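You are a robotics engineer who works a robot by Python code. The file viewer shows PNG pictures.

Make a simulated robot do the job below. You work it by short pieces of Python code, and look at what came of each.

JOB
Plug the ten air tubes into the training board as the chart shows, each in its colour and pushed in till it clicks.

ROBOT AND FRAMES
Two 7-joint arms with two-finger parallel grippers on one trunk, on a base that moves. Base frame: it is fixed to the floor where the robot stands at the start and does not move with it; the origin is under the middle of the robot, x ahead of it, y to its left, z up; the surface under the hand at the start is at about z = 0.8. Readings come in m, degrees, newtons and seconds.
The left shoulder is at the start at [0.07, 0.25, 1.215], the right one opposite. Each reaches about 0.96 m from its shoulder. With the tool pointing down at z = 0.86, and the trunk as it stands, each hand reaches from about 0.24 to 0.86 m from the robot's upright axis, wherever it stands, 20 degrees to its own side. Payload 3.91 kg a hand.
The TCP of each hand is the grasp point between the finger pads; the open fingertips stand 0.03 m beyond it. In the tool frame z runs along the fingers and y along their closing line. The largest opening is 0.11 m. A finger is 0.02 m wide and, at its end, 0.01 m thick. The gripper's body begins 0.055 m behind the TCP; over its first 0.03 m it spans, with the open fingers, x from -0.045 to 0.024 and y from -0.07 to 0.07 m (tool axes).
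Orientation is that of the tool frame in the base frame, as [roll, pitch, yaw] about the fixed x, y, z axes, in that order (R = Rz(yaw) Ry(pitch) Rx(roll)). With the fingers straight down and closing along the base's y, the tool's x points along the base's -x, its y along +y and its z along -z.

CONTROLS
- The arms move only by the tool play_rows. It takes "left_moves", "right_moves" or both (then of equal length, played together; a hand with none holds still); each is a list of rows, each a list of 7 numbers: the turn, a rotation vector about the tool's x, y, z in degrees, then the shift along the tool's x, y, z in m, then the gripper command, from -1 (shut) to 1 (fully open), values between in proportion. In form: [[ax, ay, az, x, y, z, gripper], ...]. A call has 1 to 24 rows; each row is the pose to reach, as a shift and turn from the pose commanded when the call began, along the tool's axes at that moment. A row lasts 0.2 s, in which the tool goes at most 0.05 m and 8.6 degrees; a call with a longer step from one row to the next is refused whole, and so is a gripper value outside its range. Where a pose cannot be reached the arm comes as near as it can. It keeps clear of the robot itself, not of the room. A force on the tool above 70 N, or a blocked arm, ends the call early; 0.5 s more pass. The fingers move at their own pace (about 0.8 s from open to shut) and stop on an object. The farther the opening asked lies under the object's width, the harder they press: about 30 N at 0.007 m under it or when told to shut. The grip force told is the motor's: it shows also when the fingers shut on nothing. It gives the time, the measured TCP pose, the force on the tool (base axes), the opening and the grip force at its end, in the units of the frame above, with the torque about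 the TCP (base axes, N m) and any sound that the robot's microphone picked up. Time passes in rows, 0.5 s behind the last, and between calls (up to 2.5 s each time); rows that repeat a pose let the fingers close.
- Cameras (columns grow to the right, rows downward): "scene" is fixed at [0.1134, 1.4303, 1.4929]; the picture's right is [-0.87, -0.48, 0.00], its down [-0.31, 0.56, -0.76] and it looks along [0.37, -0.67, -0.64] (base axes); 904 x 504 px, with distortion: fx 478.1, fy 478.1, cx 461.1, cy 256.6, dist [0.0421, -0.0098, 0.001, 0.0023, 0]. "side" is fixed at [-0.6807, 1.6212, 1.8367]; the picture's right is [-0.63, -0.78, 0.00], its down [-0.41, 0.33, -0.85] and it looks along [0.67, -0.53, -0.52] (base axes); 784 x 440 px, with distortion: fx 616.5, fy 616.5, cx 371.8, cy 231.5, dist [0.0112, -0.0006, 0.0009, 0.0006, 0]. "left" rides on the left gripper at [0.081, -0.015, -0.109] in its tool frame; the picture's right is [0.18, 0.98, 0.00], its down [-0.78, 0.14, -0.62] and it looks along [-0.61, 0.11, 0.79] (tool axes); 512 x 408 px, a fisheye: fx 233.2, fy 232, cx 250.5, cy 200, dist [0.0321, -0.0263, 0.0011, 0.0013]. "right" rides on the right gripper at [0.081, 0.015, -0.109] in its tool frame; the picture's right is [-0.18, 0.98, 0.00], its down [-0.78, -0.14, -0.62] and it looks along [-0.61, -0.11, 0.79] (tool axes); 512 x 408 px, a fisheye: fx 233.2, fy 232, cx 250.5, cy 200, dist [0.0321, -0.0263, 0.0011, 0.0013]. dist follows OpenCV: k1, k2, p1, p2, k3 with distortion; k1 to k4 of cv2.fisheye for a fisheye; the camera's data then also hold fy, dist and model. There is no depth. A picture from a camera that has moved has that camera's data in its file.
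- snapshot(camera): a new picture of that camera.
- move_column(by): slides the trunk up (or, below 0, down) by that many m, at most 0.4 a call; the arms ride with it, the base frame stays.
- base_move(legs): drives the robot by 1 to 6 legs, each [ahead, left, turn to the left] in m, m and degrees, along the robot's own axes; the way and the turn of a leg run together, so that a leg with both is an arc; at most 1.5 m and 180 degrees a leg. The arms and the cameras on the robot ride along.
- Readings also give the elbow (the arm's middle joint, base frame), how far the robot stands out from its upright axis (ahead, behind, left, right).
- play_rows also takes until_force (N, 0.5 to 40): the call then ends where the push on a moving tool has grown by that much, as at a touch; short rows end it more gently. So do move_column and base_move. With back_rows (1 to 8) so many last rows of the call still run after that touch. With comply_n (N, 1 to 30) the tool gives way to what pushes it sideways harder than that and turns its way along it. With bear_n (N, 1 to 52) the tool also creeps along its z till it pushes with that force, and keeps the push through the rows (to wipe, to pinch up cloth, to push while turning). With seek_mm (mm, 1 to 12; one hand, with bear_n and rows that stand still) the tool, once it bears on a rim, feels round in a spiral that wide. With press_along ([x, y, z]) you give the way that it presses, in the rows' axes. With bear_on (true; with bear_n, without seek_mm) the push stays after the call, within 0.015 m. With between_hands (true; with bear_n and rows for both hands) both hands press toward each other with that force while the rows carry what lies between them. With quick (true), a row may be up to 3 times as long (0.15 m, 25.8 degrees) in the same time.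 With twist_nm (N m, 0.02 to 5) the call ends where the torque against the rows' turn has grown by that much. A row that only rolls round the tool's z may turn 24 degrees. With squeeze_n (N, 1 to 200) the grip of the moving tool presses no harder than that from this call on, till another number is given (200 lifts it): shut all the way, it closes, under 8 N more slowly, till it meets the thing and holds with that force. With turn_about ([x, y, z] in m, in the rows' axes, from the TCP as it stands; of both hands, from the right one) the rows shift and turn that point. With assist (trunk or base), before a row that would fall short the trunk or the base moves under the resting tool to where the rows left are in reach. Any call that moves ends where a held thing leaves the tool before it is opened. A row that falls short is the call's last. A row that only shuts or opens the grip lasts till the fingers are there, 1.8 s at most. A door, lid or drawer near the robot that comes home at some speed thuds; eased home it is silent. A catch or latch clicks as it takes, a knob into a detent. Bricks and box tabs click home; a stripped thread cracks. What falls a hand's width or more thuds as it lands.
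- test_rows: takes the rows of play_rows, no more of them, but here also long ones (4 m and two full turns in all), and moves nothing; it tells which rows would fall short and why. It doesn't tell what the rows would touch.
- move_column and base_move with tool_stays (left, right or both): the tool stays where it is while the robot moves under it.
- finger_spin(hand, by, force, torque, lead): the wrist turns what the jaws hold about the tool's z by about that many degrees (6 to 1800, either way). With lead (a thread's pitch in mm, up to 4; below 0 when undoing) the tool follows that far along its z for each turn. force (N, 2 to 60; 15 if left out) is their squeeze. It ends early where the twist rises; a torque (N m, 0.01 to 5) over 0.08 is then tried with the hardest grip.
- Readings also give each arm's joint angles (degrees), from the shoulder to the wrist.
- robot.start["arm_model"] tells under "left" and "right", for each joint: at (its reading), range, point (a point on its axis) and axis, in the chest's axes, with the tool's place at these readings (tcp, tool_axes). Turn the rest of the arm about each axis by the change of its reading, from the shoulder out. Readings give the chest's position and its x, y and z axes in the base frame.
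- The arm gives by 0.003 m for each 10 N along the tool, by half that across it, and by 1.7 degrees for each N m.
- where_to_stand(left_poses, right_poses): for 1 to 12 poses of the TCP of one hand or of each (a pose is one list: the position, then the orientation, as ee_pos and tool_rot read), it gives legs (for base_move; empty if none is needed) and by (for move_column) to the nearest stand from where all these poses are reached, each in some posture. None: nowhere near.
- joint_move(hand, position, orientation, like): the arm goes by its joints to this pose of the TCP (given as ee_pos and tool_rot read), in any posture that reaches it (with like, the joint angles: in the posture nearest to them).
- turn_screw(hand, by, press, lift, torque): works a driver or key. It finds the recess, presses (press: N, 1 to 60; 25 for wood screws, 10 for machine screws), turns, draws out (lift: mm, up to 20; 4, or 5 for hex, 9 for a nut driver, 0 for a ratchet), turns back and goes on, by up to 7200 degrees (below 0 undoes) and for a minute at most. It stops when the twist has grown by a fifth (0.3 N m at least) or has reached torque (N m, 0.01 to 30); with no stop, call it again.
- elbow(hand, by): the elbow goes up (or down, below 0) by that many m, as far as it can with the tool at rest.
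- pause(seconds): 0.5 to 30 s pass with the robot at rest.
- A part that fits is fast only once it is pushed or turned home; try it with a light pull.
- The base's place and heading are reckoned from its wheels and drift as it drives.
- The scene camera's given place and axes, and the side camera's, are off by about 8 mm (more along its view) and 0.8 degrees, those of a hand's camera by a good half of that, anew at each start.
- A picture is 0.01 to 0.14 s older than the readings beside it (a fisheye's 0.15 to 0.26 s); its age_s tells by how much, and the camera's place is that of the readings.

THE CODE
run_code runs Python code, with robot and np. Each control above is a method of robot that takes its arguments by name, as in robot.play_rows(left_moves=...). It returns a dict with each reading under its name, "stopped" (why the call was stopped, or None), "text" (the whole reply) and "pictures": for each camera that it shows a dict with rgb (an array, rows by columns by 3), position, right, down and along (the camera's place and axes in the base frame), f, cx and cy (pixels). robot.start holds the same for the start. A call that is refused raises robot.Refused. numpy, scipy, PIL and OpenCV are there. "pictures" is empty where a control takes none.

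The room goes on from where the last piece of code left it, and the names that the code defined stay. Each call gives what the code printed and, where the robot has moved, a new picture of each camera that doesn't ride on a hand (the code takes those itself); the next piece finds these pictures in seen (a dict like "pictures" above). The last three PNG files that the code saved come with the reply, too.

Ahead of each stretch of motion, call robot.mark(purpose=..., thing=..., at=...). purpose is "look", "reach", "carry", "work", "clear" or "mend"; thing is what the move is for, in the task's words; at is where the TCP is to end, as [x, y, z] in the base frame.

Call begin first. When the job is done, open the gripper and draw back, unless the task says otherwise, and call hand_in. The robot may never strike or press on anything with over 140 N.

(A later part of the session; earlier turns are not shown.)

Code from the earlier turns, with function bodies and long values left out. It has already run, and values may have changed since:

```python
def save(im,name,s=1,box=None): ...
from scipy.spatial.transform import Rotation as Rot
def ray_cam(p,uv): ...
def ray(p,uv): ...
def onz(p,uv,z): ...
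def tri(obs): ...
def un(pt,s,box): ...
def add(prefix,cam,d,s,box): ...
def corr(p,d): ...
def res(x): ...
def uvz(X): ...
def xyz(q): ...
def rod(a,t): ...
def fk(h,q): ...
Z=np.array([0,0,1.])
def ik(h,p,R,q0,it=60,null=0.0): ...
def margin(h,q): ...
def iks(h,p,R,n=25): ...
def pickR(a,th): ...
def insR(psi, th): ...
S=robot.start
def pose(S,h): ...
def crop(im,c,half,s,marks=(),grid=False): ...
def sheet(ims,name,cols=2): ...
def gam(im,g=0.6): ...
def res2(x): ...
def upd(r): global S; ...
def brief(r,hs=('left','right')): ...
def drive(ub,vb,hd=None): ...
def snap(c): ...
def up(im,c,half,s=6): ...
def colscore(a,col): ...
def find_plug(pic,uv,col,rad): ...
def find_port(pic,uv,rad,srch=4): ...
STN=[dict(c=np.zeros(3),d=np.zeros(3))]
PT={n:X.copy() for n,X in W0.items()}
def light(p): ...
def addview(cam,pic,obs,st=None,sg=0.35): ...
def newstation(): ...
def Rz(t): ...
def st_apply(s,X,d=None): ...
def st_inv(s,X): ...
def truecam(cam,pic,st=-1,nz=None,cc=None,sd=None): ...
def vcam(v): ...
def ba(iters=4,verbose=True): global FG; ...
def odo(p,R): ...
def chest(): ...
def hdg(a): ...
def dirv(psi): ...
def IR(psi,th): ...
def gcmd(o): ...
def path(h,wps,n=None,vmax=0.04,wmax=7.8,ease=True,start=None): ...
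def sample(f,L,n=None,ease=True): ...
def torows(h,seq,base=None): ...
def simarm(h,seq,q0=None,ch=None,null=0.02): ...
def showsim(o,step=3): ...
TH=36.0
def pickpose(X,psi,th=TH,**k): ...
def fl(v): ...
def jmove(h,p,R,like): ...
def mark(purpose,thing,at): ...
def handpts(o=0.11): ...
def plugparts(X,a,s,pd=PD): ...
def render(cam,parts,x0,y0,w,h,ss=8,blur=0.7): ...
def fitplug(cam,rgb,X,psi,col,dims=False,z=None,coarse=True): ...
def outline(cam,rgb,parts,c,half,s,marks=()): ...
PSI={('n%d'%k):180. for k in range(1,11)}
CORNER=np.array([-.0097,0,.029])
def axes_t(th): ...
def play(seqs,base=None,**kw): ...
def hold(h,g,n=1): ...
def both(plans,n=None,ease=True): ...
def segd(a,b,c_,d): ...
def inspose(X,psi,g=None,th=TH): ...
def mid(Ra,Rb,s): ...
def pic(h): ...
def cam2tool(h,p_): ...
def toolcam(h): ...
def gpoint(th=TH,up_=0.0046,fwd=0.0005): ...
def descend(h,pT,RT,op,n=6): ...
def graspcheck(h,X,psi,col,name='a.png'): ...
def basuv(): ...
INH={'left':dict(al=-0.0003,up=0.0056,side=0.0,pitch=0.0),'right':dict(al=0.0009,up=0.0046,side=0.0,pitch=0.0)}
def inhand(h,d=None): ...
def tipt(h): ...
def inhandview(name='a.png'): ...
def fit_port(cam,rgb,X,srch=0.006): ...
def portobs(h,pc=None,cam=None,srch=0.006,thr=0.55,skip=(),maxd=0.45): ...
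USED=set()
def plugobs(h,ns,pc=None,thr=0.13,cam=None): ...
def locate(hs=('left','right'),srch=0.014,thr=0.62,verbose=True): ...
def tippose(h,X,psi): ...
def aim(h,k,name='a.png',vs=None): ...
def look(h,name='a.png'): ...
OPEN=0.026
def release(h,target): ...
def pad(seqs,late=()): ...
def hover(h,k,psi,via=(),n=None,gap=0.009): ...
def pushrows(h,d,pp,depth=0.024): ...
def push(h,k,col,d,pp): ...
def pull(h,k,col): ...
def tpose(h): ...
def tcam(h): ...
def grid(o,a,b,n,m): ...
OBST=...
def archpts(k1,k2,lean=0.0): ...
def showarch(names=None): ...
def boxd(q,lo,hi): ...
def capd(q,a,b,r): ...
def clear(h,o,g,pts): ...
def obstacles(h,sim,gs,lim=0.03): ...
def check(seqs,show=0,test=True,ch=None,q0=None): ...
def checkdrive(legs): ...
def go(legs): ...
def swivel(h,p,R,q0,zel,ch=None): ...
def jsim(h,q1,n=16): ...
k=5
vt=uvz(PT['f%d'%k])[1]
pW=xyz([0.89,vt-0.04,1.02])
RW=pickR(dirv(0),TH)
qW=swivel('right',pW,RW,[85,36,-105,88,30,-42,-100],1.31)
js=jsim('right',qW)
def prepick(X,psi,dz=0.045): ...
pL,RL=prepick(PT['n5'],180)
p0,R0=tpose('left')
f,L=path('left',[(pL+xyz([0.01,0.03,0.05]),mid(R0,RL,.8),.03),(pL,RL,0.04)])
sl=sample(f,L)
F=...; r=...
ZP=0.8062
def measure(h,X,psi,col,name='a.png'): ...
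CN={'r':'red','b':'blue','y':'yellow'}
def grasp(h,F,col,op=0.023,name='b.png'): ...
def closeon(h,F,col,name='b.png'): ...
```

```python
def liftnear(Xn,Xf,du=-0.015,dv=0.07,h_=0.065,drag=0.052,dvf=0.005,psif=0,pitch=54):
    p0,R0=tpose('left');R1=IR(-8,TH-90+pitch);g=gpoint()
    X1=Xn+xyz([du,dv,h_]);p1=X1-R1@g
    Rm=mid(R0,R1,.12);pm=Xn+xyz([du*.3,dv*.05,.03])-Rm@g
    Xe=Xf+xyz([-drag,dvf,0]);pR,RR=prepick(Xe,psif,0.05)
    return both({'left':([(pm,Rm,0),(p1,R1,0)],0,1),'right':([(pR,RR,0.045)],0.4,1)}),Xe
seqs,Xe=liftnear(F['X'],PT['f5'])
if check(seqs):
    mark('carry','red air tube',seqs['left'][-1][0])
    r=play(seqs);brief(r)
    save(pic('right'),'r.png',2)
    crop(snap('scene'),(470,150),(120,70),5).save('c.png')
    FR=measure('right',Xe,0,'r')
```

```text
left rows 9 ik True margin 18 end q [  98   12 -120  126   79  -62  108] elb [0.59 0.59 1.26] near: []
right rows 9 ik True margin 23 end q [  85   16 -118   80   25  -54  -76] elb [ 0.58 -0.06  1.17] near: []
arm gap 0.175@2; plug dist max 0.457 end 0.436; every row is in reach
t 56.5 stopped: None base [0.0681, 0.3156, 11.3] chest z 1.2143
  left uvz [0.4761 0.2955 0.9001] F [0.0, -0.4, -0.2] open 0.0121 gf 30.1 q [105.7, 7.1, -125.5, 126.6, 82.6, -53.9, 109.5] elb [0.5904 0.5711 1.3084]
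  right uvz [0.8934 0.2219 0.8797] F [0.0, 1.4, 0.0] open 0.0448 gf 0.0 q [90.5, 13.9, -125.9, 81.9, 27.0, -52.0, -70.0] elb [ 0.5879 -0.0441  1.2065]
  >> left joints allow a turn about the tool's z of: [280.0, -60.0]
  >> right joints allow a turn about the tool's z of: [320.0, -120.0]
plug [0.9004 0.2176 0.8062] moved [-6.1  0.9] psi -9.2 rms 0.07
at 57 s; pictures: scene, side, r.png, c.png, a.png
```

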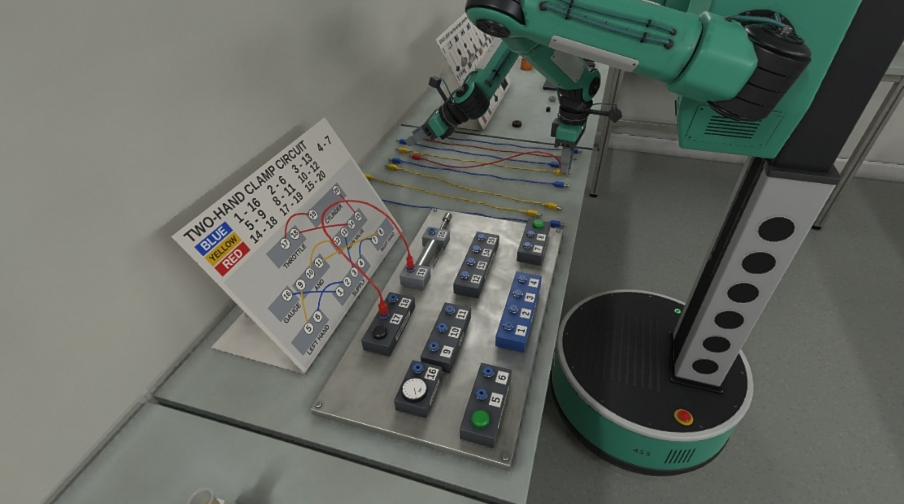

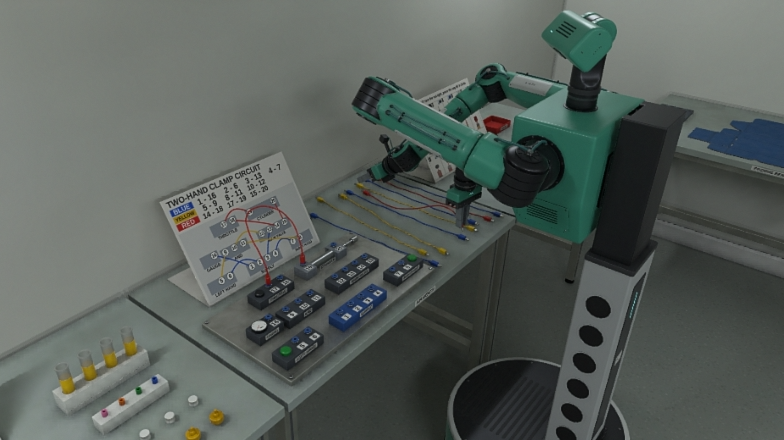

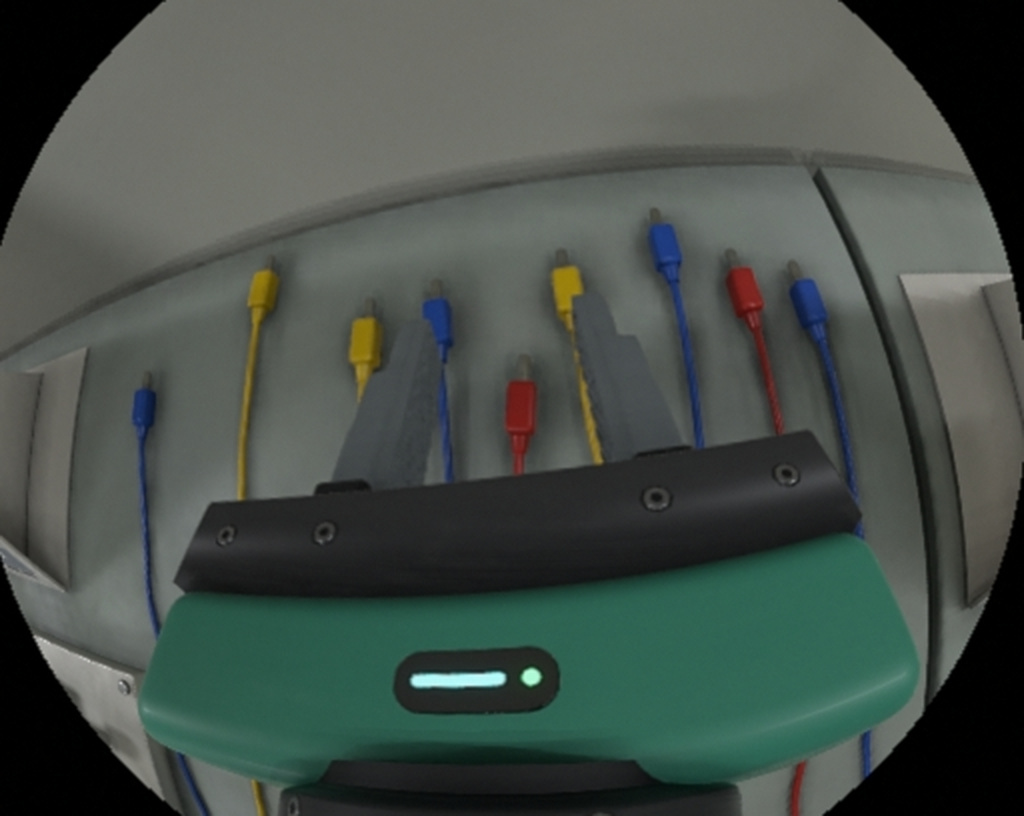

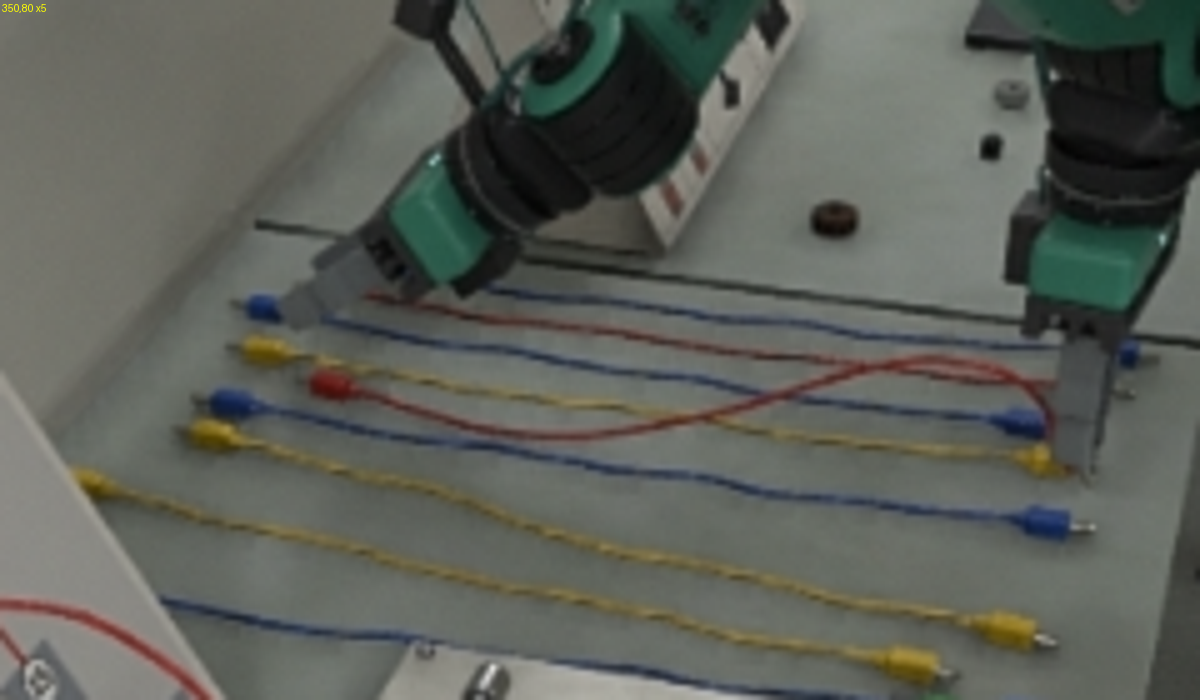

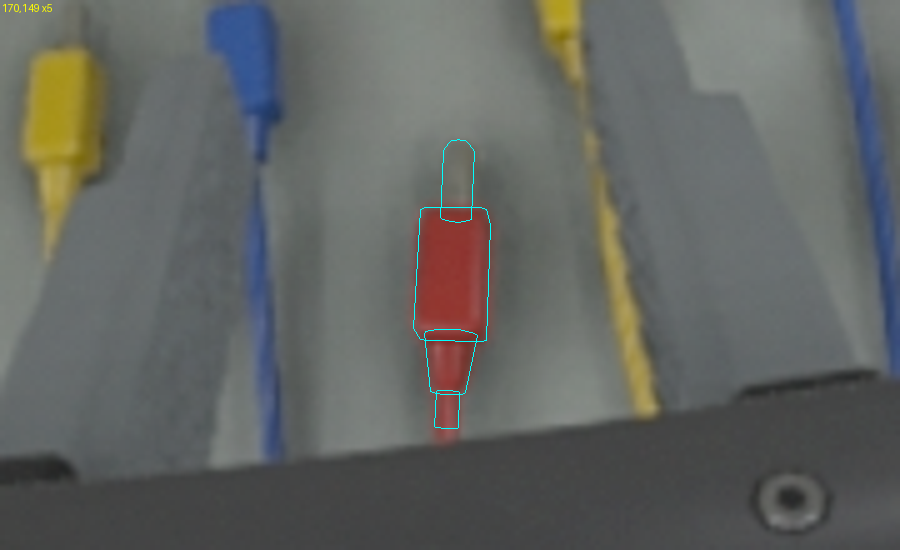

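```python
ok=grasp('right',FR,'r',0.023)
def carry(psiL,psiR,dL=(0.57,0.11),dR=(0.55,-0.14),zL=0.95,zR=0.95,lshare=(0.1,0.8)):
    ub,vb=basuv();p0,R0=tpose('right')
    pc,Rcar=inspose(xyz([ub+dR[0],vb+dR[1],zR]),psiR);pl,Rl=inspose(xyz([ub+dL[0],vb+dL[1],zL]),psiL)
    rv=Rot.from_matrix(R0.T@Rcar).as_rotvec();assert rv[2]>0,rv
    m=p0+(pc-p0)*.45;m[2]=max(0.93,pc[2]-.035)
    return both({'right':([(p0+xyz([-0.018,0,0.04]),mid(R0,Rcar,.02),0),(m,mid(R0,Rcar,.38),0),(pc,Rcar,0)],0,1),'left':([(pl,Rl,0)],*lshare)})
if ok:
    seqs=carry(-10,25)
    if check(seqs):
        mark('carry','red air tube',seqs['right'][-1][0])
        r=play(seqs);brief(r)
        inhandview();checkdrive([(0.09,0.72)])
```

```text
right along 0.5 side 1.0 up 6.0 dpsi -0.1 rms 0.12 pitch -0.01 F [0.7, -0.1, 0.2] stopped None
closed: opening 0.012 grip 30.0 F [0.0, 0.0, 0.8]
left rows 22 ik True margin 16 end q [ 101   38 -118  124   45  -64   93] elb [0.53 0.76 1.27] near: []
right rows 22 ik True margin 17 end q [ 59  48 -71 127  44 -74  50] elb [ 0.44 -0.26  1.07] near: []
arm gap 0.194@7; plug dist max 0.424 end 0.251; every row is in reach
t 63.7 stopped: None base [0.0681, 0.3156, 11.3] chest z 1.2167
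  left uvz [0.6825 0.4047 0.9675] F [-0.2, 0.8, 0.7] open 0.0121 gf 29.6 q [107.3, 33.5, -126.2, 124.7, 45.1, -59.7, 99.9] elb [0.537  0.7465 1.3087]
  right uvz [0.664 0.146 0.969] F [-0.1, 1.0, -0.2] open 0.012 gf 29.8 q [65.1, 49.2, -77.9, 127.5, 44.1, -71.7, 54.4] elb [ 0.4443 -0.2535  1.1043]
  >> left joints allow a turn about the tool's z of: [290.0, -170.0]
  >> right joints allow a turn about the tool's z of: [180.0, -270.0]
drive left near: []
drive right near: []
at 64 s; pictures: scene, side, b.png, a.png
```

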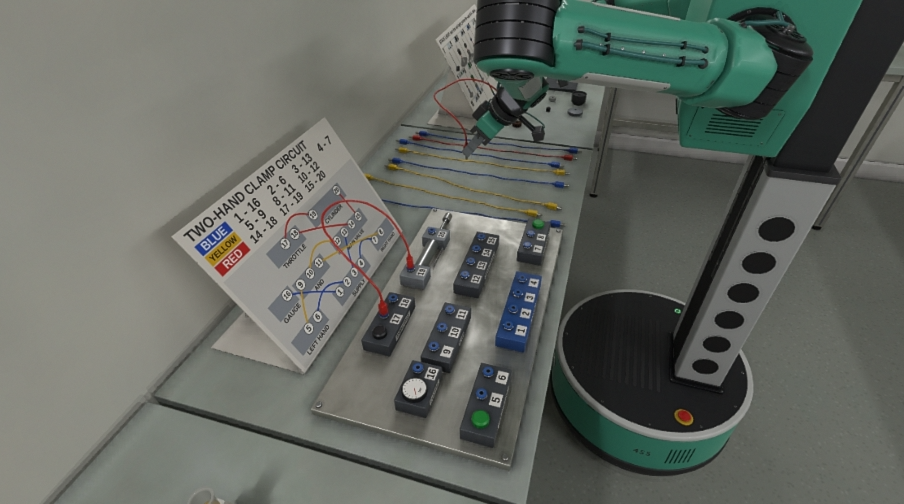

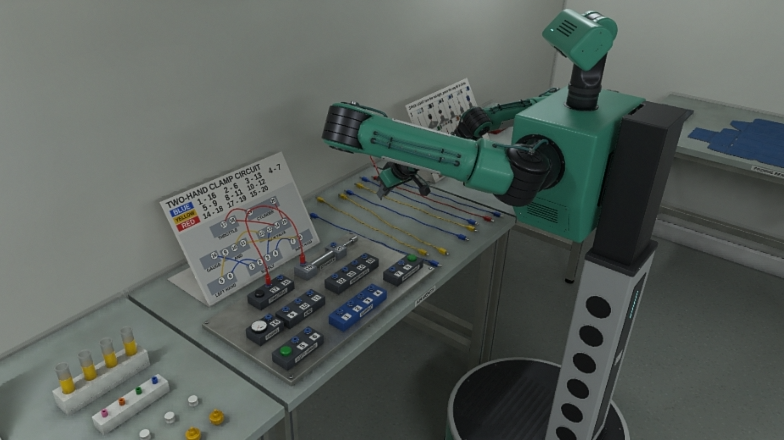

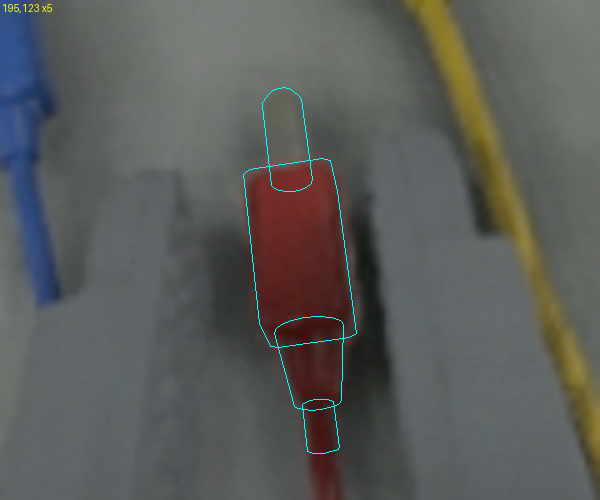

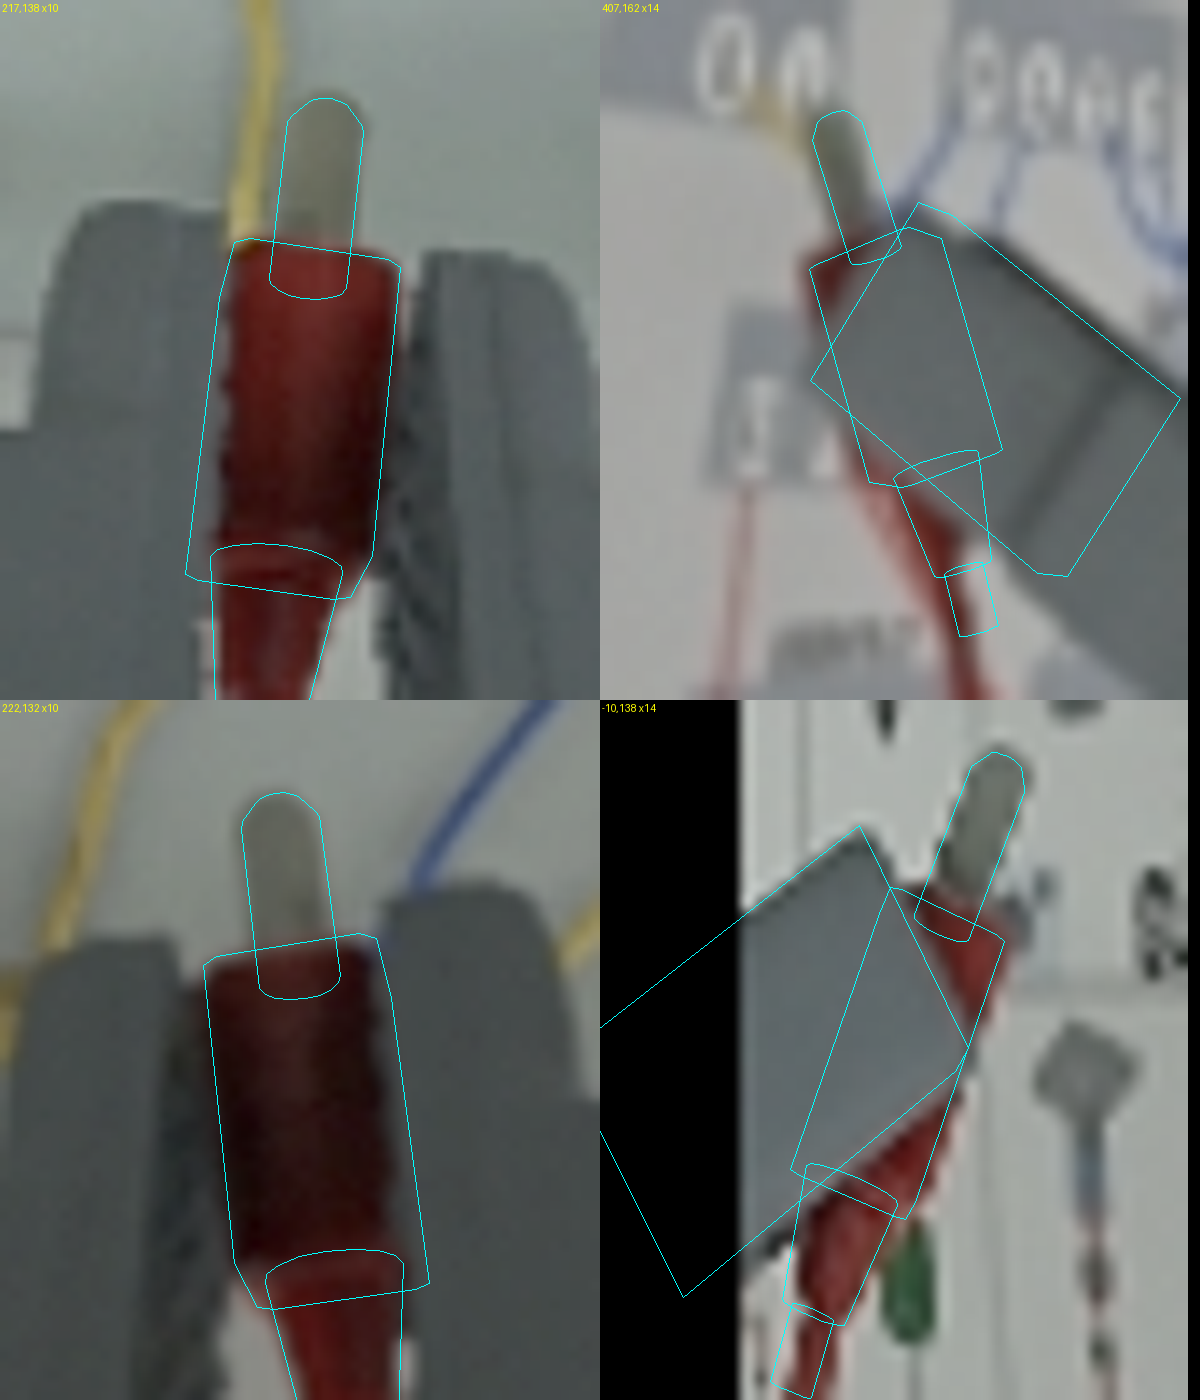

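```python
mark('carry','red air tube to ports 18 and 14',PT['p18']+Z*0.12)
r=go([(0.09,0.72)])
vs=locate(srch=0.016)
sl=hover('left',18,-10,n=5)
f,L=path('right',[(*tippose('right',PT['p14']+xyz([0.012,-0.03,0.06]),25),0)])
seqs={'left':sl,'right':sample(f,L,len(sl))}
if check(seqs) and sum(len(v['obs']) for v in vs.values())>=6:
    mark('carry','red air tube to port 18',sl[-1][0])
    r=play(seqs);brief(r)
    d,pp=aim('left',18)
```

```text
base [0.082 0.718] hdg 11.8 stopped None
left ports ['p9', 'p10', 'p11', 'p12', 'p13', 'p14', 'p16', 'p18', 'p20'] bad [] rms 0.12 nz [ 0.4  0.1  0.8  0.1 -1.6  0.3]
right ports ['p11', 'p12', 'p13', 'p14', 'p15', 'p20'] bad [] rms 0.10 nz [-0.1  0.1  0.1  0.  -0.   0.2]
station [ 0.0007 -0.0227  0.0068] z {'p': 0.852, 'n': 0.8066, 's': 0.8185}
left rows 5 ik True margin 22 end q [  96   29 -122  109   43  -55   93] elb [0.52 1.14 1.24] near: ['a17:fing 21mm@4']
right rows 5 ik True margin 16 end q [ 63  47 -79 128  41 -72  56] elb [0.41 0.18 1.09] near: []
arm gap 0.239@4; plug dist max 0.243 end 0.239; every row is in reach
t 68.6 stopped: None base [-0.0709, 0.7398, 11.7] chest z 1.2116
  left uvz [0.7087 0.8262 0.9043] F [-0.2, 0.3, 0.3] open 0.0121 gf 30.4 q [100.0, 27.2, -126.8, 109.3, 43.4, -52.4, 96.8] elb [0.5272 1.1507 1.2631]
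  right uvz [0.6099 0.6035 0.956 ] F [0.1, 0.5, -0.5] open 0.012 gf 30.5 q [63.8, 47.6, -78.8, 128.8, 41.4, -73.2, 56.7] elb [0.4101 0.2005 1.0917]
  >> left joints allow a turn about the tool's z of: [290.0, -170.0]
  >> right joints allow a turn about the tool's z of: [180.0, -280.0]
left ports ['p18', 'p20'] bad [] rms 0.07 nz [ 0.3  0.1 -0.1  0.1 -0.6 -0.2]
right ports ['p11', 'p12', 'p13', 'p14', 'p15', 'p20'] bad [] rms 0.09 nz [-0.2  0.5  0.1  1.3  0.2 -0.1]
station [ 0.0002 -0.0222  0.0071] z {'p': 0.852, 'n': 0.8065, 's': 0.8184}
port-tip uvz mm [-2.8 -0.9 -8.8] axis [-0.04  0.13]
at 69 s; pictures: scene, side, a.png
```

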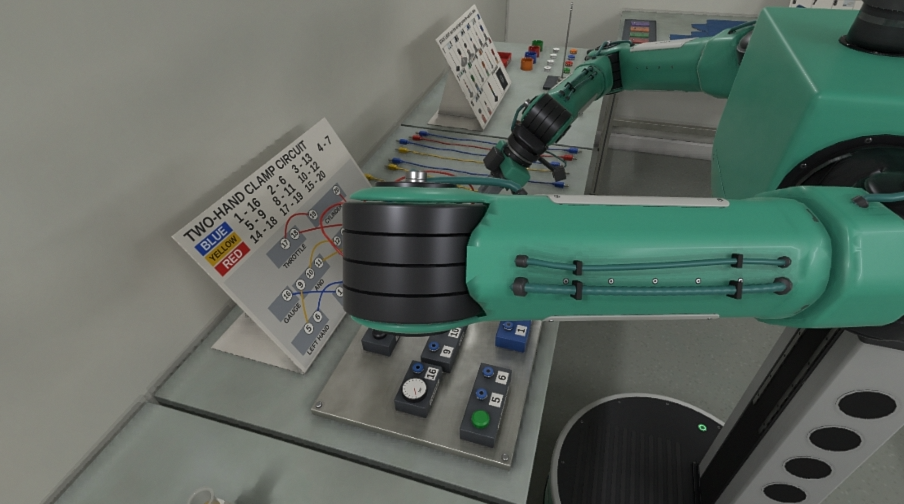

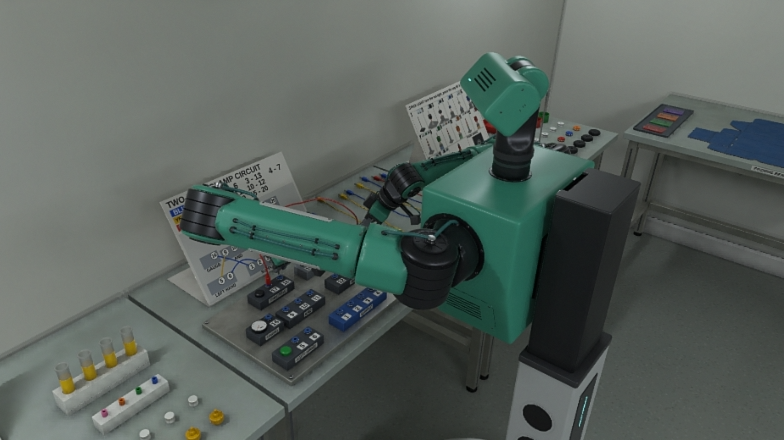

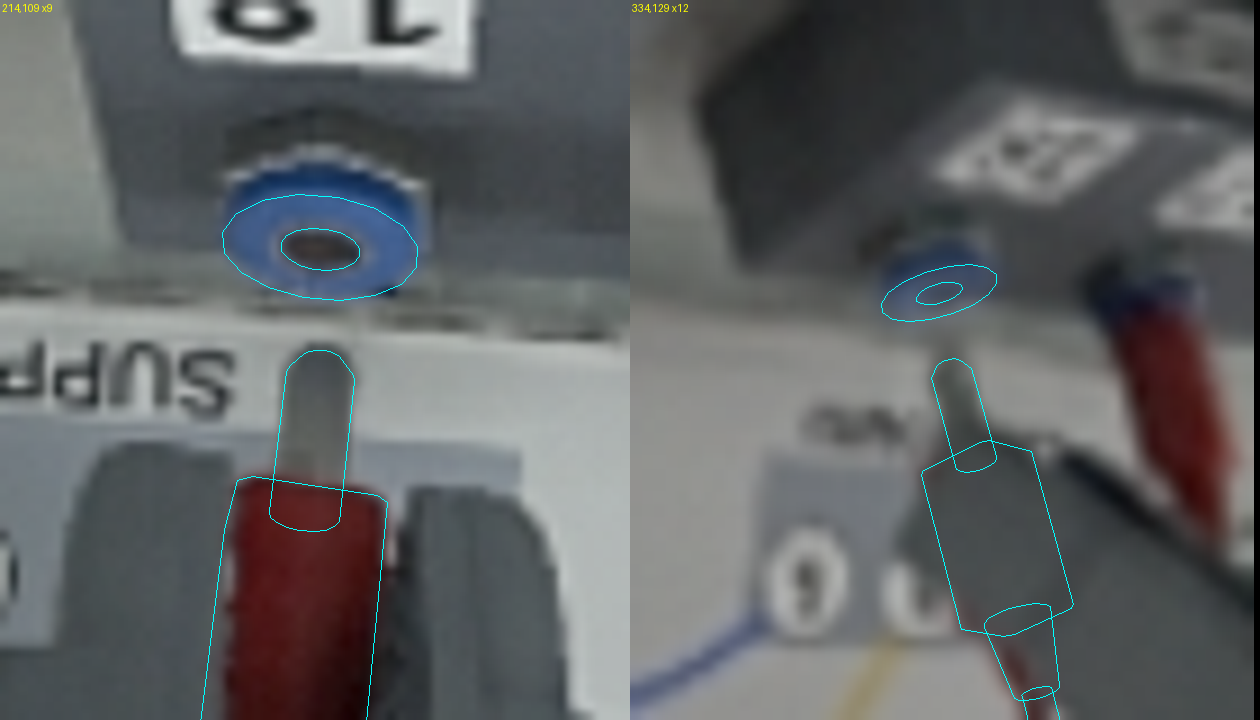

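```python
ok=push('left',18,'red',d,pp)
if ok:ok=pull('left',18,'red');print('holds',ok)
look('left','b.png')
if ok:
    sl=release('left',inspose(xyz([0.61,0.89,0.99]),-20))
    seqs=pad({'left':sl,'right':hover('right',14,25,n=5)},late=['right'])
    if check(seqs):
        mark('carry','red air tube to port 14',seqs['right'][-1][0])
        r=play(seqs);brief(r)
        d,pp=aim('right',14)
```

```text
t 70.6 stopped: None base [-0.0709, 0.7398, 11.7] chest z 1.2107
  left uvz [0.7065 0.8257 0.8834] F [0.4, 3.9, 23.9] open 0.0121 gf 29.9 q [94.5, 28.4, -123.7, 108.6, 38.5, -54.9, 96.5] elb [0.5268 1.156  1.2301]
  >> left joints allow a turn about the tool's z of: [290.0, -170.0]
  >> heard: snap
went down 20.9 mm, gap was 8.8
t 71.3 stopped: None base [-0.0708, 0.7397, 11.7] chest z 1.2106
  left uvz [0.7065 0.8248 0.8831] F [3.3, -0.6, -9.7] open 0.0121 gf 29.6 q [95.1, 28.7, -123.4, 108.8, 40.8, -54.7, 95.0] elb [0.5264 1.1607 1.2324]
  >> left joints allow a turn about the tool's z of: [290.0, -170.0]
went up -0.3 mm
holds True
left rows 8 ik True margin 9 end q [ 107   55 -119  135   50  -58   75] elb [0.4  1.28 1.28] near: ['blocks:fing 8mm@0', 'a17:fing 13mm@0']
right rows 8 ik True margin 16 end q [ 59  42 -83 126  33 -73  60] elb [0.42 0.2  1.05] near: []
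arm gap 0.233@4; plug dist max 0.287 end 0.287; every row is in reach
t 73.4 stopped: None base [-0.0709, 0.7398, 11.7] chest z 1.212
  left uvz [0.5894 0.9142 1.012 ] F [-0.3, 0.2, 0.2] open 0.0257 gf 0.0 q [112.0, 53.1, -124.2, 136.9, 48.1, -56.5, 79.6] elb [0.4089 1.2909 1.2977]
  right uvz [0.6001 0.6313 0.9054] F [0.4, 0.5, -0.1] open 0.012 gf 29.8 q [58.8, 43.4, -82.3, 126.3, 32.6, -71.8, 59.7] elb [0.4109 0.2222 1.0559]
  >> left joints allow a turn about the tool's z of: [270.0, -110.0]
  >> right joints allow a turn about the tool's z of: [180.0, -290.0]
right ports ['p3', 'p4', 'p12', 'p13', 'p14', 'p15'] bad [] rms 0.05 nz [-0.4  0.7  0.2  1.2  1.3 -0.4]
left ports ['p9', 'p10', 'p11', 'p12', 'p13', 'p14', 'p16'] bad [] rms 0.19 nz [ 0.4  0.7  0.  -0.6 -1.7  1.3]
station [ 0.0003 -0.0224  0.0079] z {'p': 0.8518, 'n': 0.8064, 's': 0.8183}
port-tip uvz mm [ -2.5  -0.2 -10.1] axis [0.25 0.13]
at 73 s; pictures: scene, side, b.png, a.png
```

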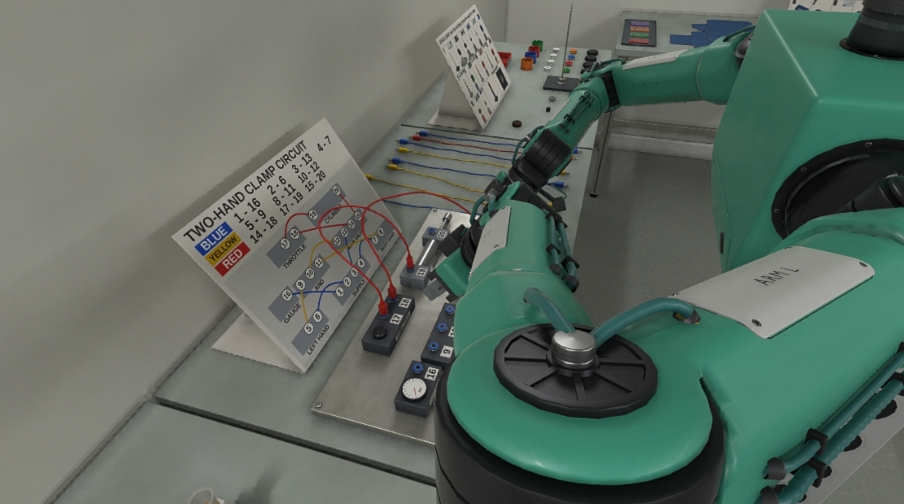

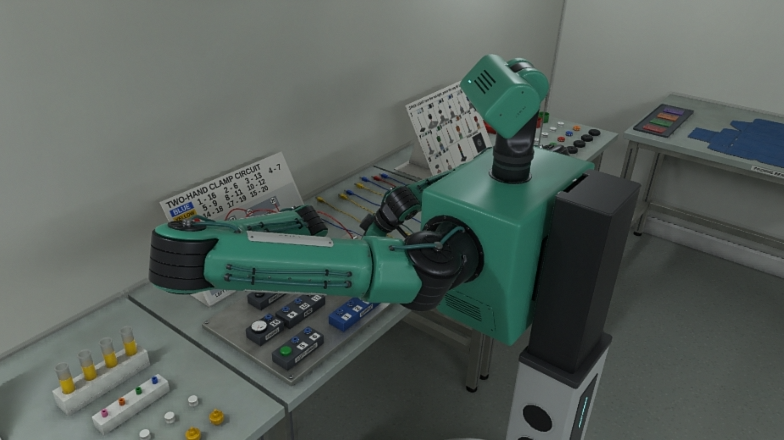

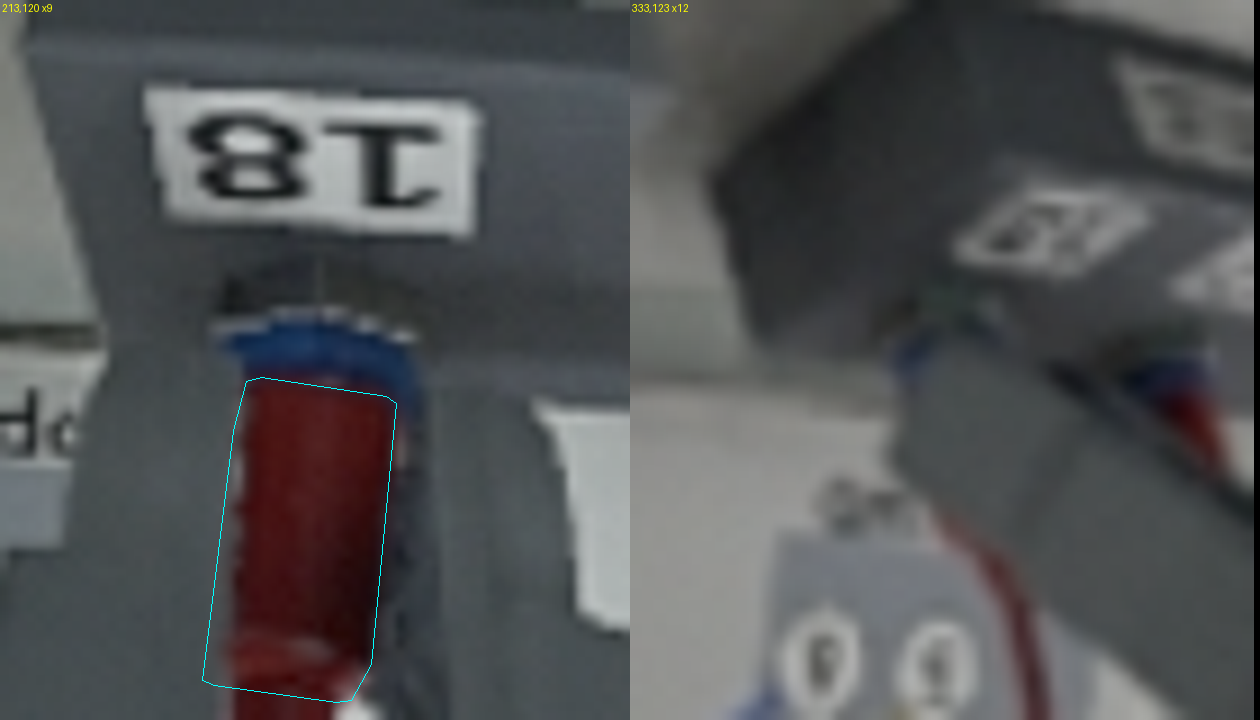

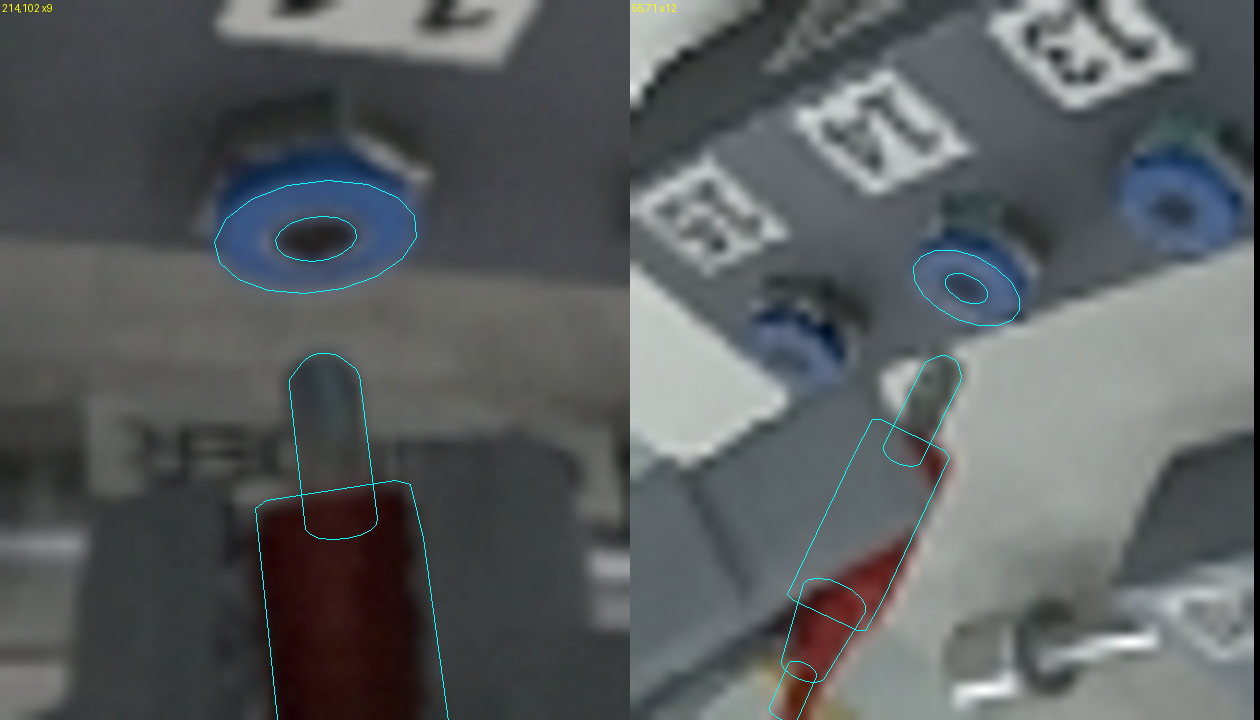

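```python
ok=push('right',14,'red',d,pp)
if ok:ok=pull('right',14,'red');print('holds',ok)
look('right','b.png')
OBST['a14']=archpts(14,18,25);showarch()
```

```text
t 75.3 stopped: None base [-0.0709, 0.7397, 11.7] chest z 1.2116
  right uvz [0.5962 0.6309 0.8817] F [1.7, -2.1, 25.4] open 0.012 gf 30.4 q [55.6, 43.4, -83.2, 125.3, 27.6, -69.5, 60.4] elb [0.4043 0.2236 1.0419]
  >> right joints allow a turn about the tool's z of: [180.0, -290.0]
  >> heard: snap
went down 23.7 mm, gap was 10.1
t 76.2 stopped: None base [-0.0708, 0.7398, 11.7] chest z 1.2103
  right uvz [0.5967 0.6307 0.8829] F [1.2, -1.1, -9.8] open 0.012 gf 30.2 q [56.3, 42.9, -82.8, 125.3, 30.1, -71.0, 59.8] elb [0.4057 0.2232 1.0436]
  >> right joints allow a turn about the tool's z of: [180.0, -290.0]
went up 1.2 mm
holds True
at 76 s; pictures: scene, side, b.png, arch.png
```

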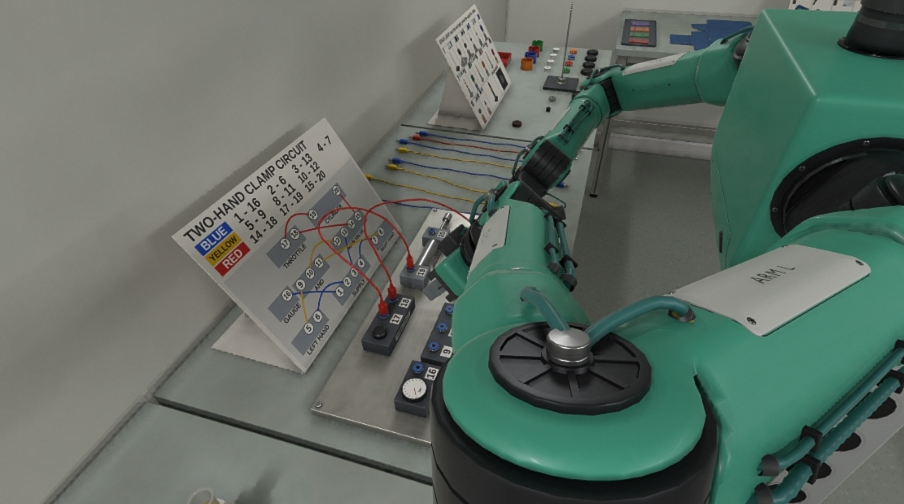

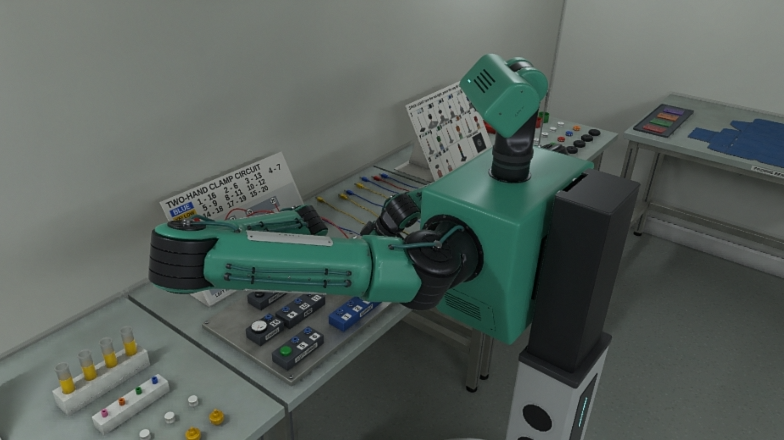

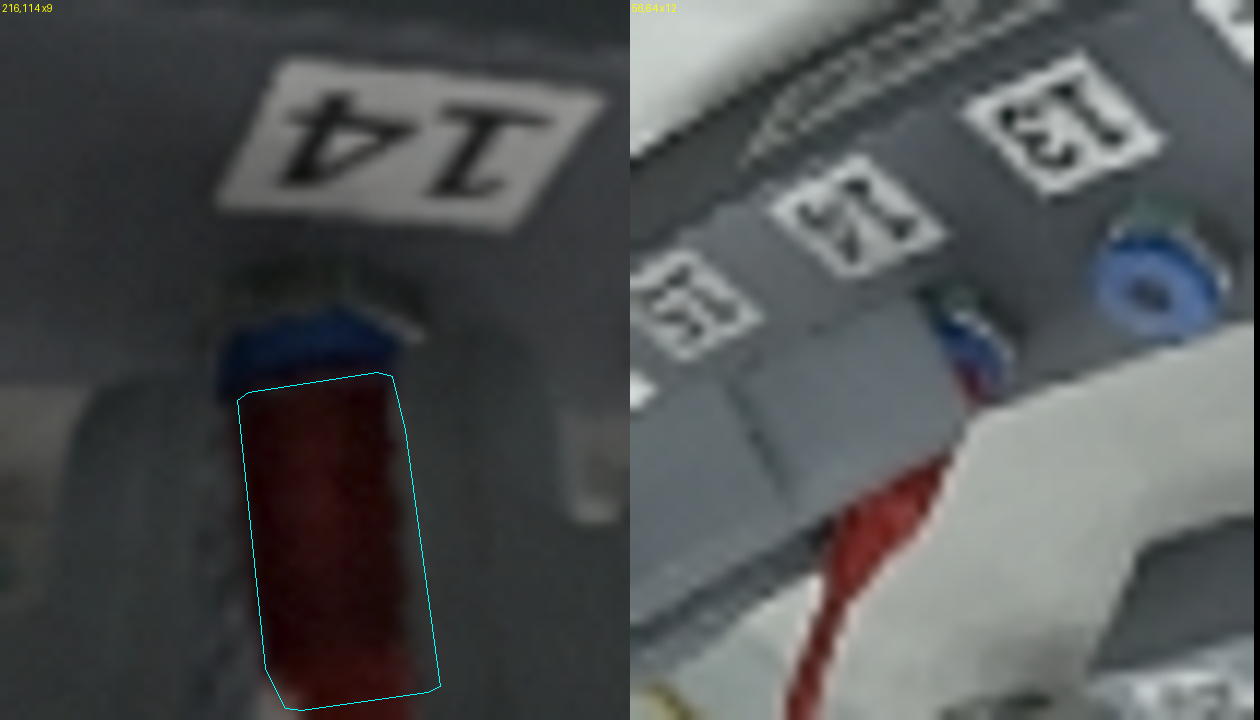

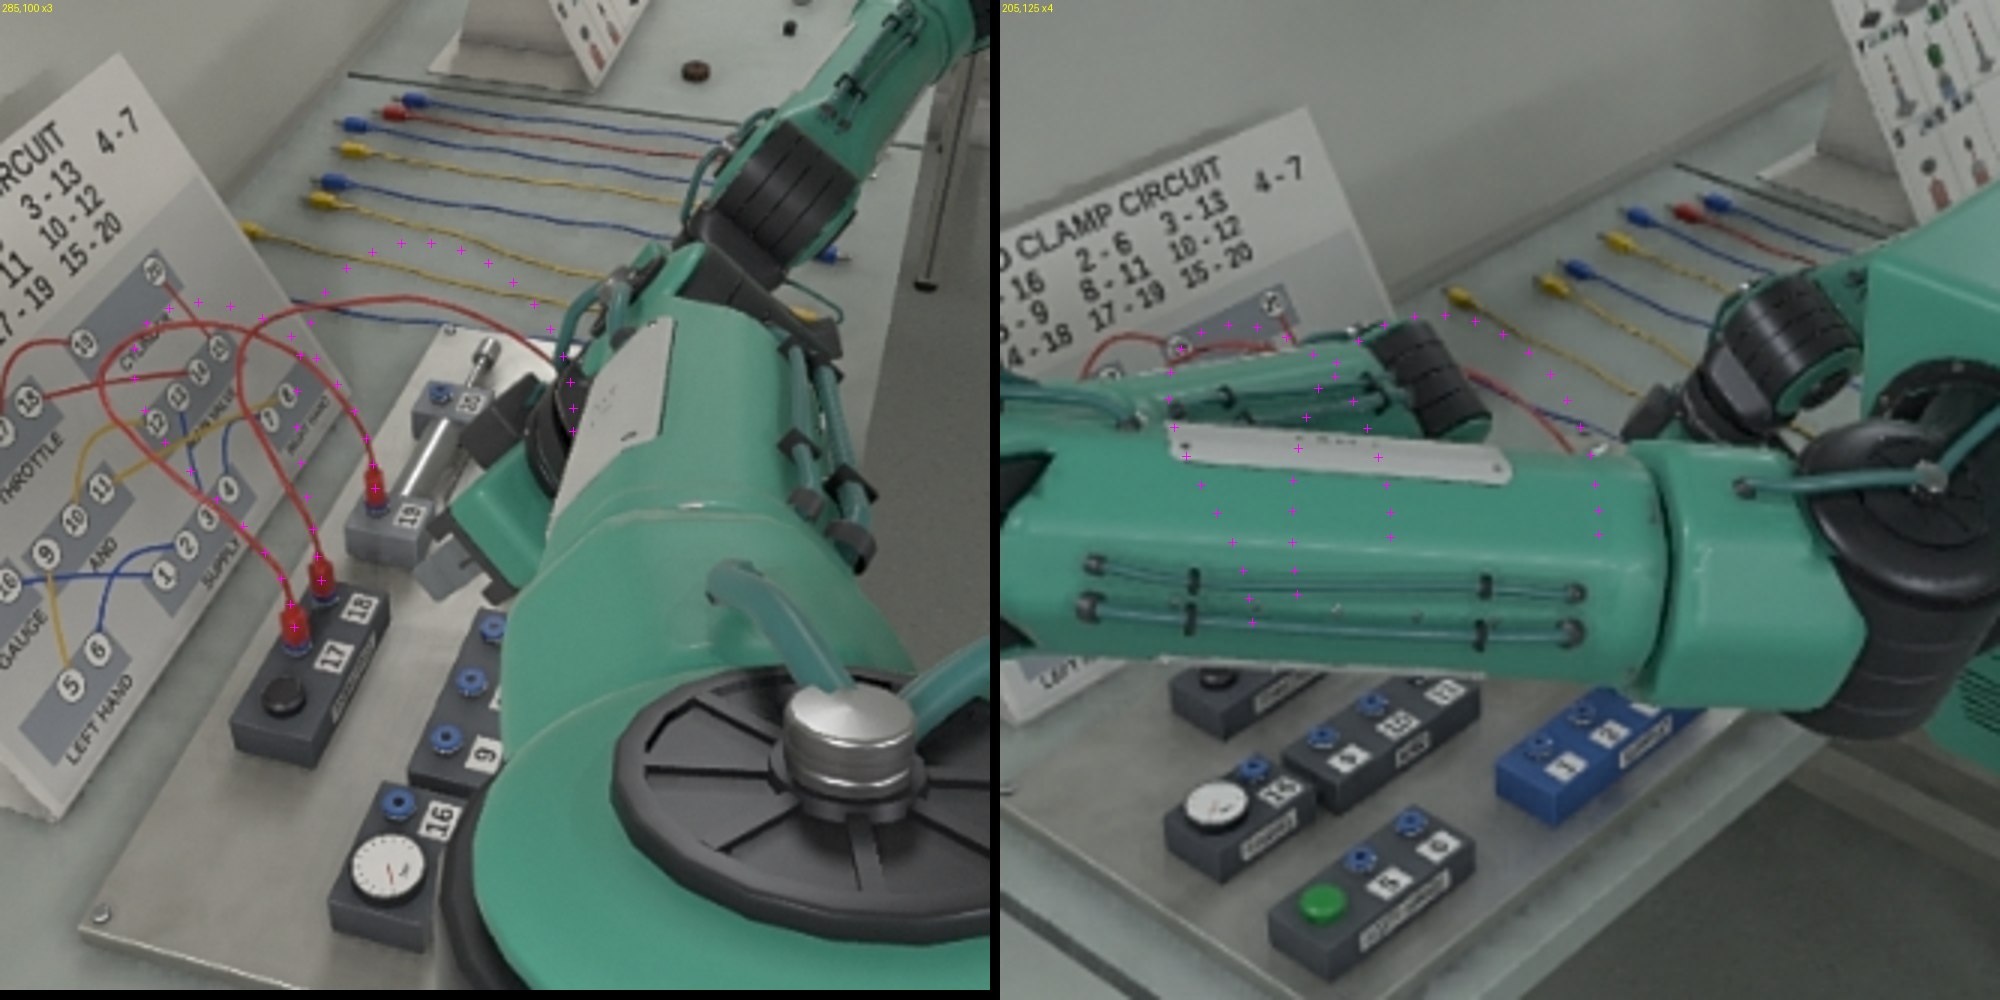

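```python
OBST['a14']=archpts(14,18,48);OBST['a17']=archpts(17,19,45)
def pull(h,k,col):
    p,R=tpose(h);z0=S[h+'_ee_pos'][2];fz=S[h+'_ft_force'][2];up_=(fz+6.5)/2.05e3
    mark('work','light pull on the %s tube in port %d'%(col,k),p)
    r=play({h:[(p+Z*up_*s,R,0) for s in(.55,1)]});print('pull: F',S[h+'_ft_force'],'went up %.1f mm'%((S[h+'_ee_pos'][2]-z0)*1e3),[l for l in r['text'].split('\n') if 'heard' in l])
    ok=S[h+'_ft_force'][2]<-2.5 and S[h+'_ee_pos'][2]-z0<0.003
    if ok:USED.add(k)
    return ok
ub,vb=basuv()
sr=release('right',inspose(xyz([0.59,0.57,1.0]),25))
f,L=path('left',[(xyz([0.54,vb+0.15,1.10]),IR(-5,0),OPEN)]);seqs=pad({'right':sr,'left':sample(f,L,len(sr))})
if check(seqs):
    mark('clear','red air tube 14-18',sr[-1][0])
    r=play(seqs);brief(r)
from contextlib import contextmanager
@contextmanager
def virtual(b):
    old=STN[-1]['d'].copy();STN[-1]['d'][:2]+=xyz([*(np.array(b)-basuv()),0])[:2]
    try:yield
    finally:STN[-1]['d'][:]=old
def reach(k,wv=-0.04,wu=0.89,wz=1.02,lshare=(0.25,1),viaL=None,psiR=0,dz=0.045):
    vt=uvz(PT['f%d'%k])[1];pW=xyz([wu,vt+wv,wz]);RW=pickR(dirv(psiR),TH)
    pL,RL=prepick(PT['n%d'%k],PSI['n%d'%k],dz);p0,R0=tpose('left');q0,Q0=tpose('right')
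    rv=Rot.from_matrix(Q0.T@RW).as_rotvec();assert rv[2]<0,rv
    via=viaL or [(pL+xyz([0.0,0.02,0.08]),mid(R0,RL,.75),.035)]
    return both({'left':(via+[(pL,RL,0.04)],*lshare),'right':([(pW,RW,0.04)],0,1)})
for b in[(0.125,0.45),(0.125,0.40),(0.125,0.35)]:
    print(b);checkdrive([b])
    with virtual(b):
        seqs=reach(9,wv=-0.06);check(seqs)
        e=seqs['left'][-1];check({'left':[e,(e[0]-Z*.045,e[1],.02)]},test=False,q0={h:check.sims[h][-1]['q'] for h in check.sims})
```

```text
left rows 8 ik True margin 8 end q [ 119   42 -110  123  108  -79   71] elb [0.43 1.22 1.35] near: []
right rows 8 ik True margin 7 end q [ 68  52 -73 137  50 -78  57] elb [0.39 0.16 1.12] near: ['blocks:fing 7mm@0', 'a14:fing 0mm@0']
arm gap 0.309@1; plug dist max 0.308 end 0.308; every row is in reach
t 78.2 stopped: None base [-0.0709, 0.7398, 11.7] chest z 1.2129
  left uvz [0.5484 0.8847 1.1001] F [0.4, 0.5, -0.3] open 0.0257 gf 0.1 q [123.2, 40.7, -115.0, 123.2, 110.1, -75.6, 69.8] elb [0.4376 1.2278 1.3789]
  right uvz [0.5743 0.5755 1.0215] F [-0.2, -0.2, 0.5] open 0.0261 gf 0.1 q [68.1, 53.8, -73.2, 137.6, 50.3, -77.4, 56.5] elb [0.3873 0.1707 1.1226]
  >> left joints allow a turn about the tool's z of: [240.0, -120.0]
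  >> right joints allow a turn about the tool's z of: [160.0, -270.0]
(0.125, 0.45)
drive left near: []
drive right near: []
left rows 22 ik True margin 22 end q [  76    8 -105   77  130  -91   64] elb [0.58 0.73 1.11] near: []
right rows 22 ik True margin 9 end q [  95   32 -109   93   36  -56  -94] elb [ 0.54 -0.    1.24] near: []
arm gap 0.127@16; plug dist max 0.420 end 0.420; every row is in reach
left rows 2 ik True margin 23 end q [  72    6 -106   72  127  -91   61] elb [0.58 0.72 1.08] near: []
arm gap 0.138@0; plug dist max 0.243 end 0.243; untested
(0.125, 0.4)
drive left near: []
drive right near: []
left rows 22 ik True margin 22 end q [  77   14 -107   82  130  -91   63] elb [0.58 0.72 1.12] near: []
right rows 22 ik True margin 9 end q [  96   26 -110   91   37  -58  -90] elb [ 0.56 -0.01  1.24] near: []
arm gap 0.137@16; plug dist max 0.420 end 0.420; every row is in reach
left rows 2 ik True margin 24 end q [  73   13 -107   78  127  -90   60] elb [0.57 0.71 1.09] near: []
arm gap 0.180@0; plug dist max 0.268 end 0.268; untested
(0.125, 0.35)
drive left near: []
drive right near: []
left rows 22 ik True margin 22 end q [  78   20 -108   87  129  -91   60] elb [0.57 0.71 1.13] near: []
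right rows 22 ik True margin 9 end q [  96   19 -111   88   38  -60  -88] elb [ 0.58 -0.02  1.25] near: []
arm gap 0.146@17; plug dist max 0.420 end 0.420; every row is in reach
left rows 2 ik True margin 24 end q [  74   19 -109   82  126  -90   58] elb [0.57 0.7  1.1 ] near: []
arm gap 0.226@0; plug dist max 0.299 end 0.299; untested
at 78 s; pictures: scene, side
```

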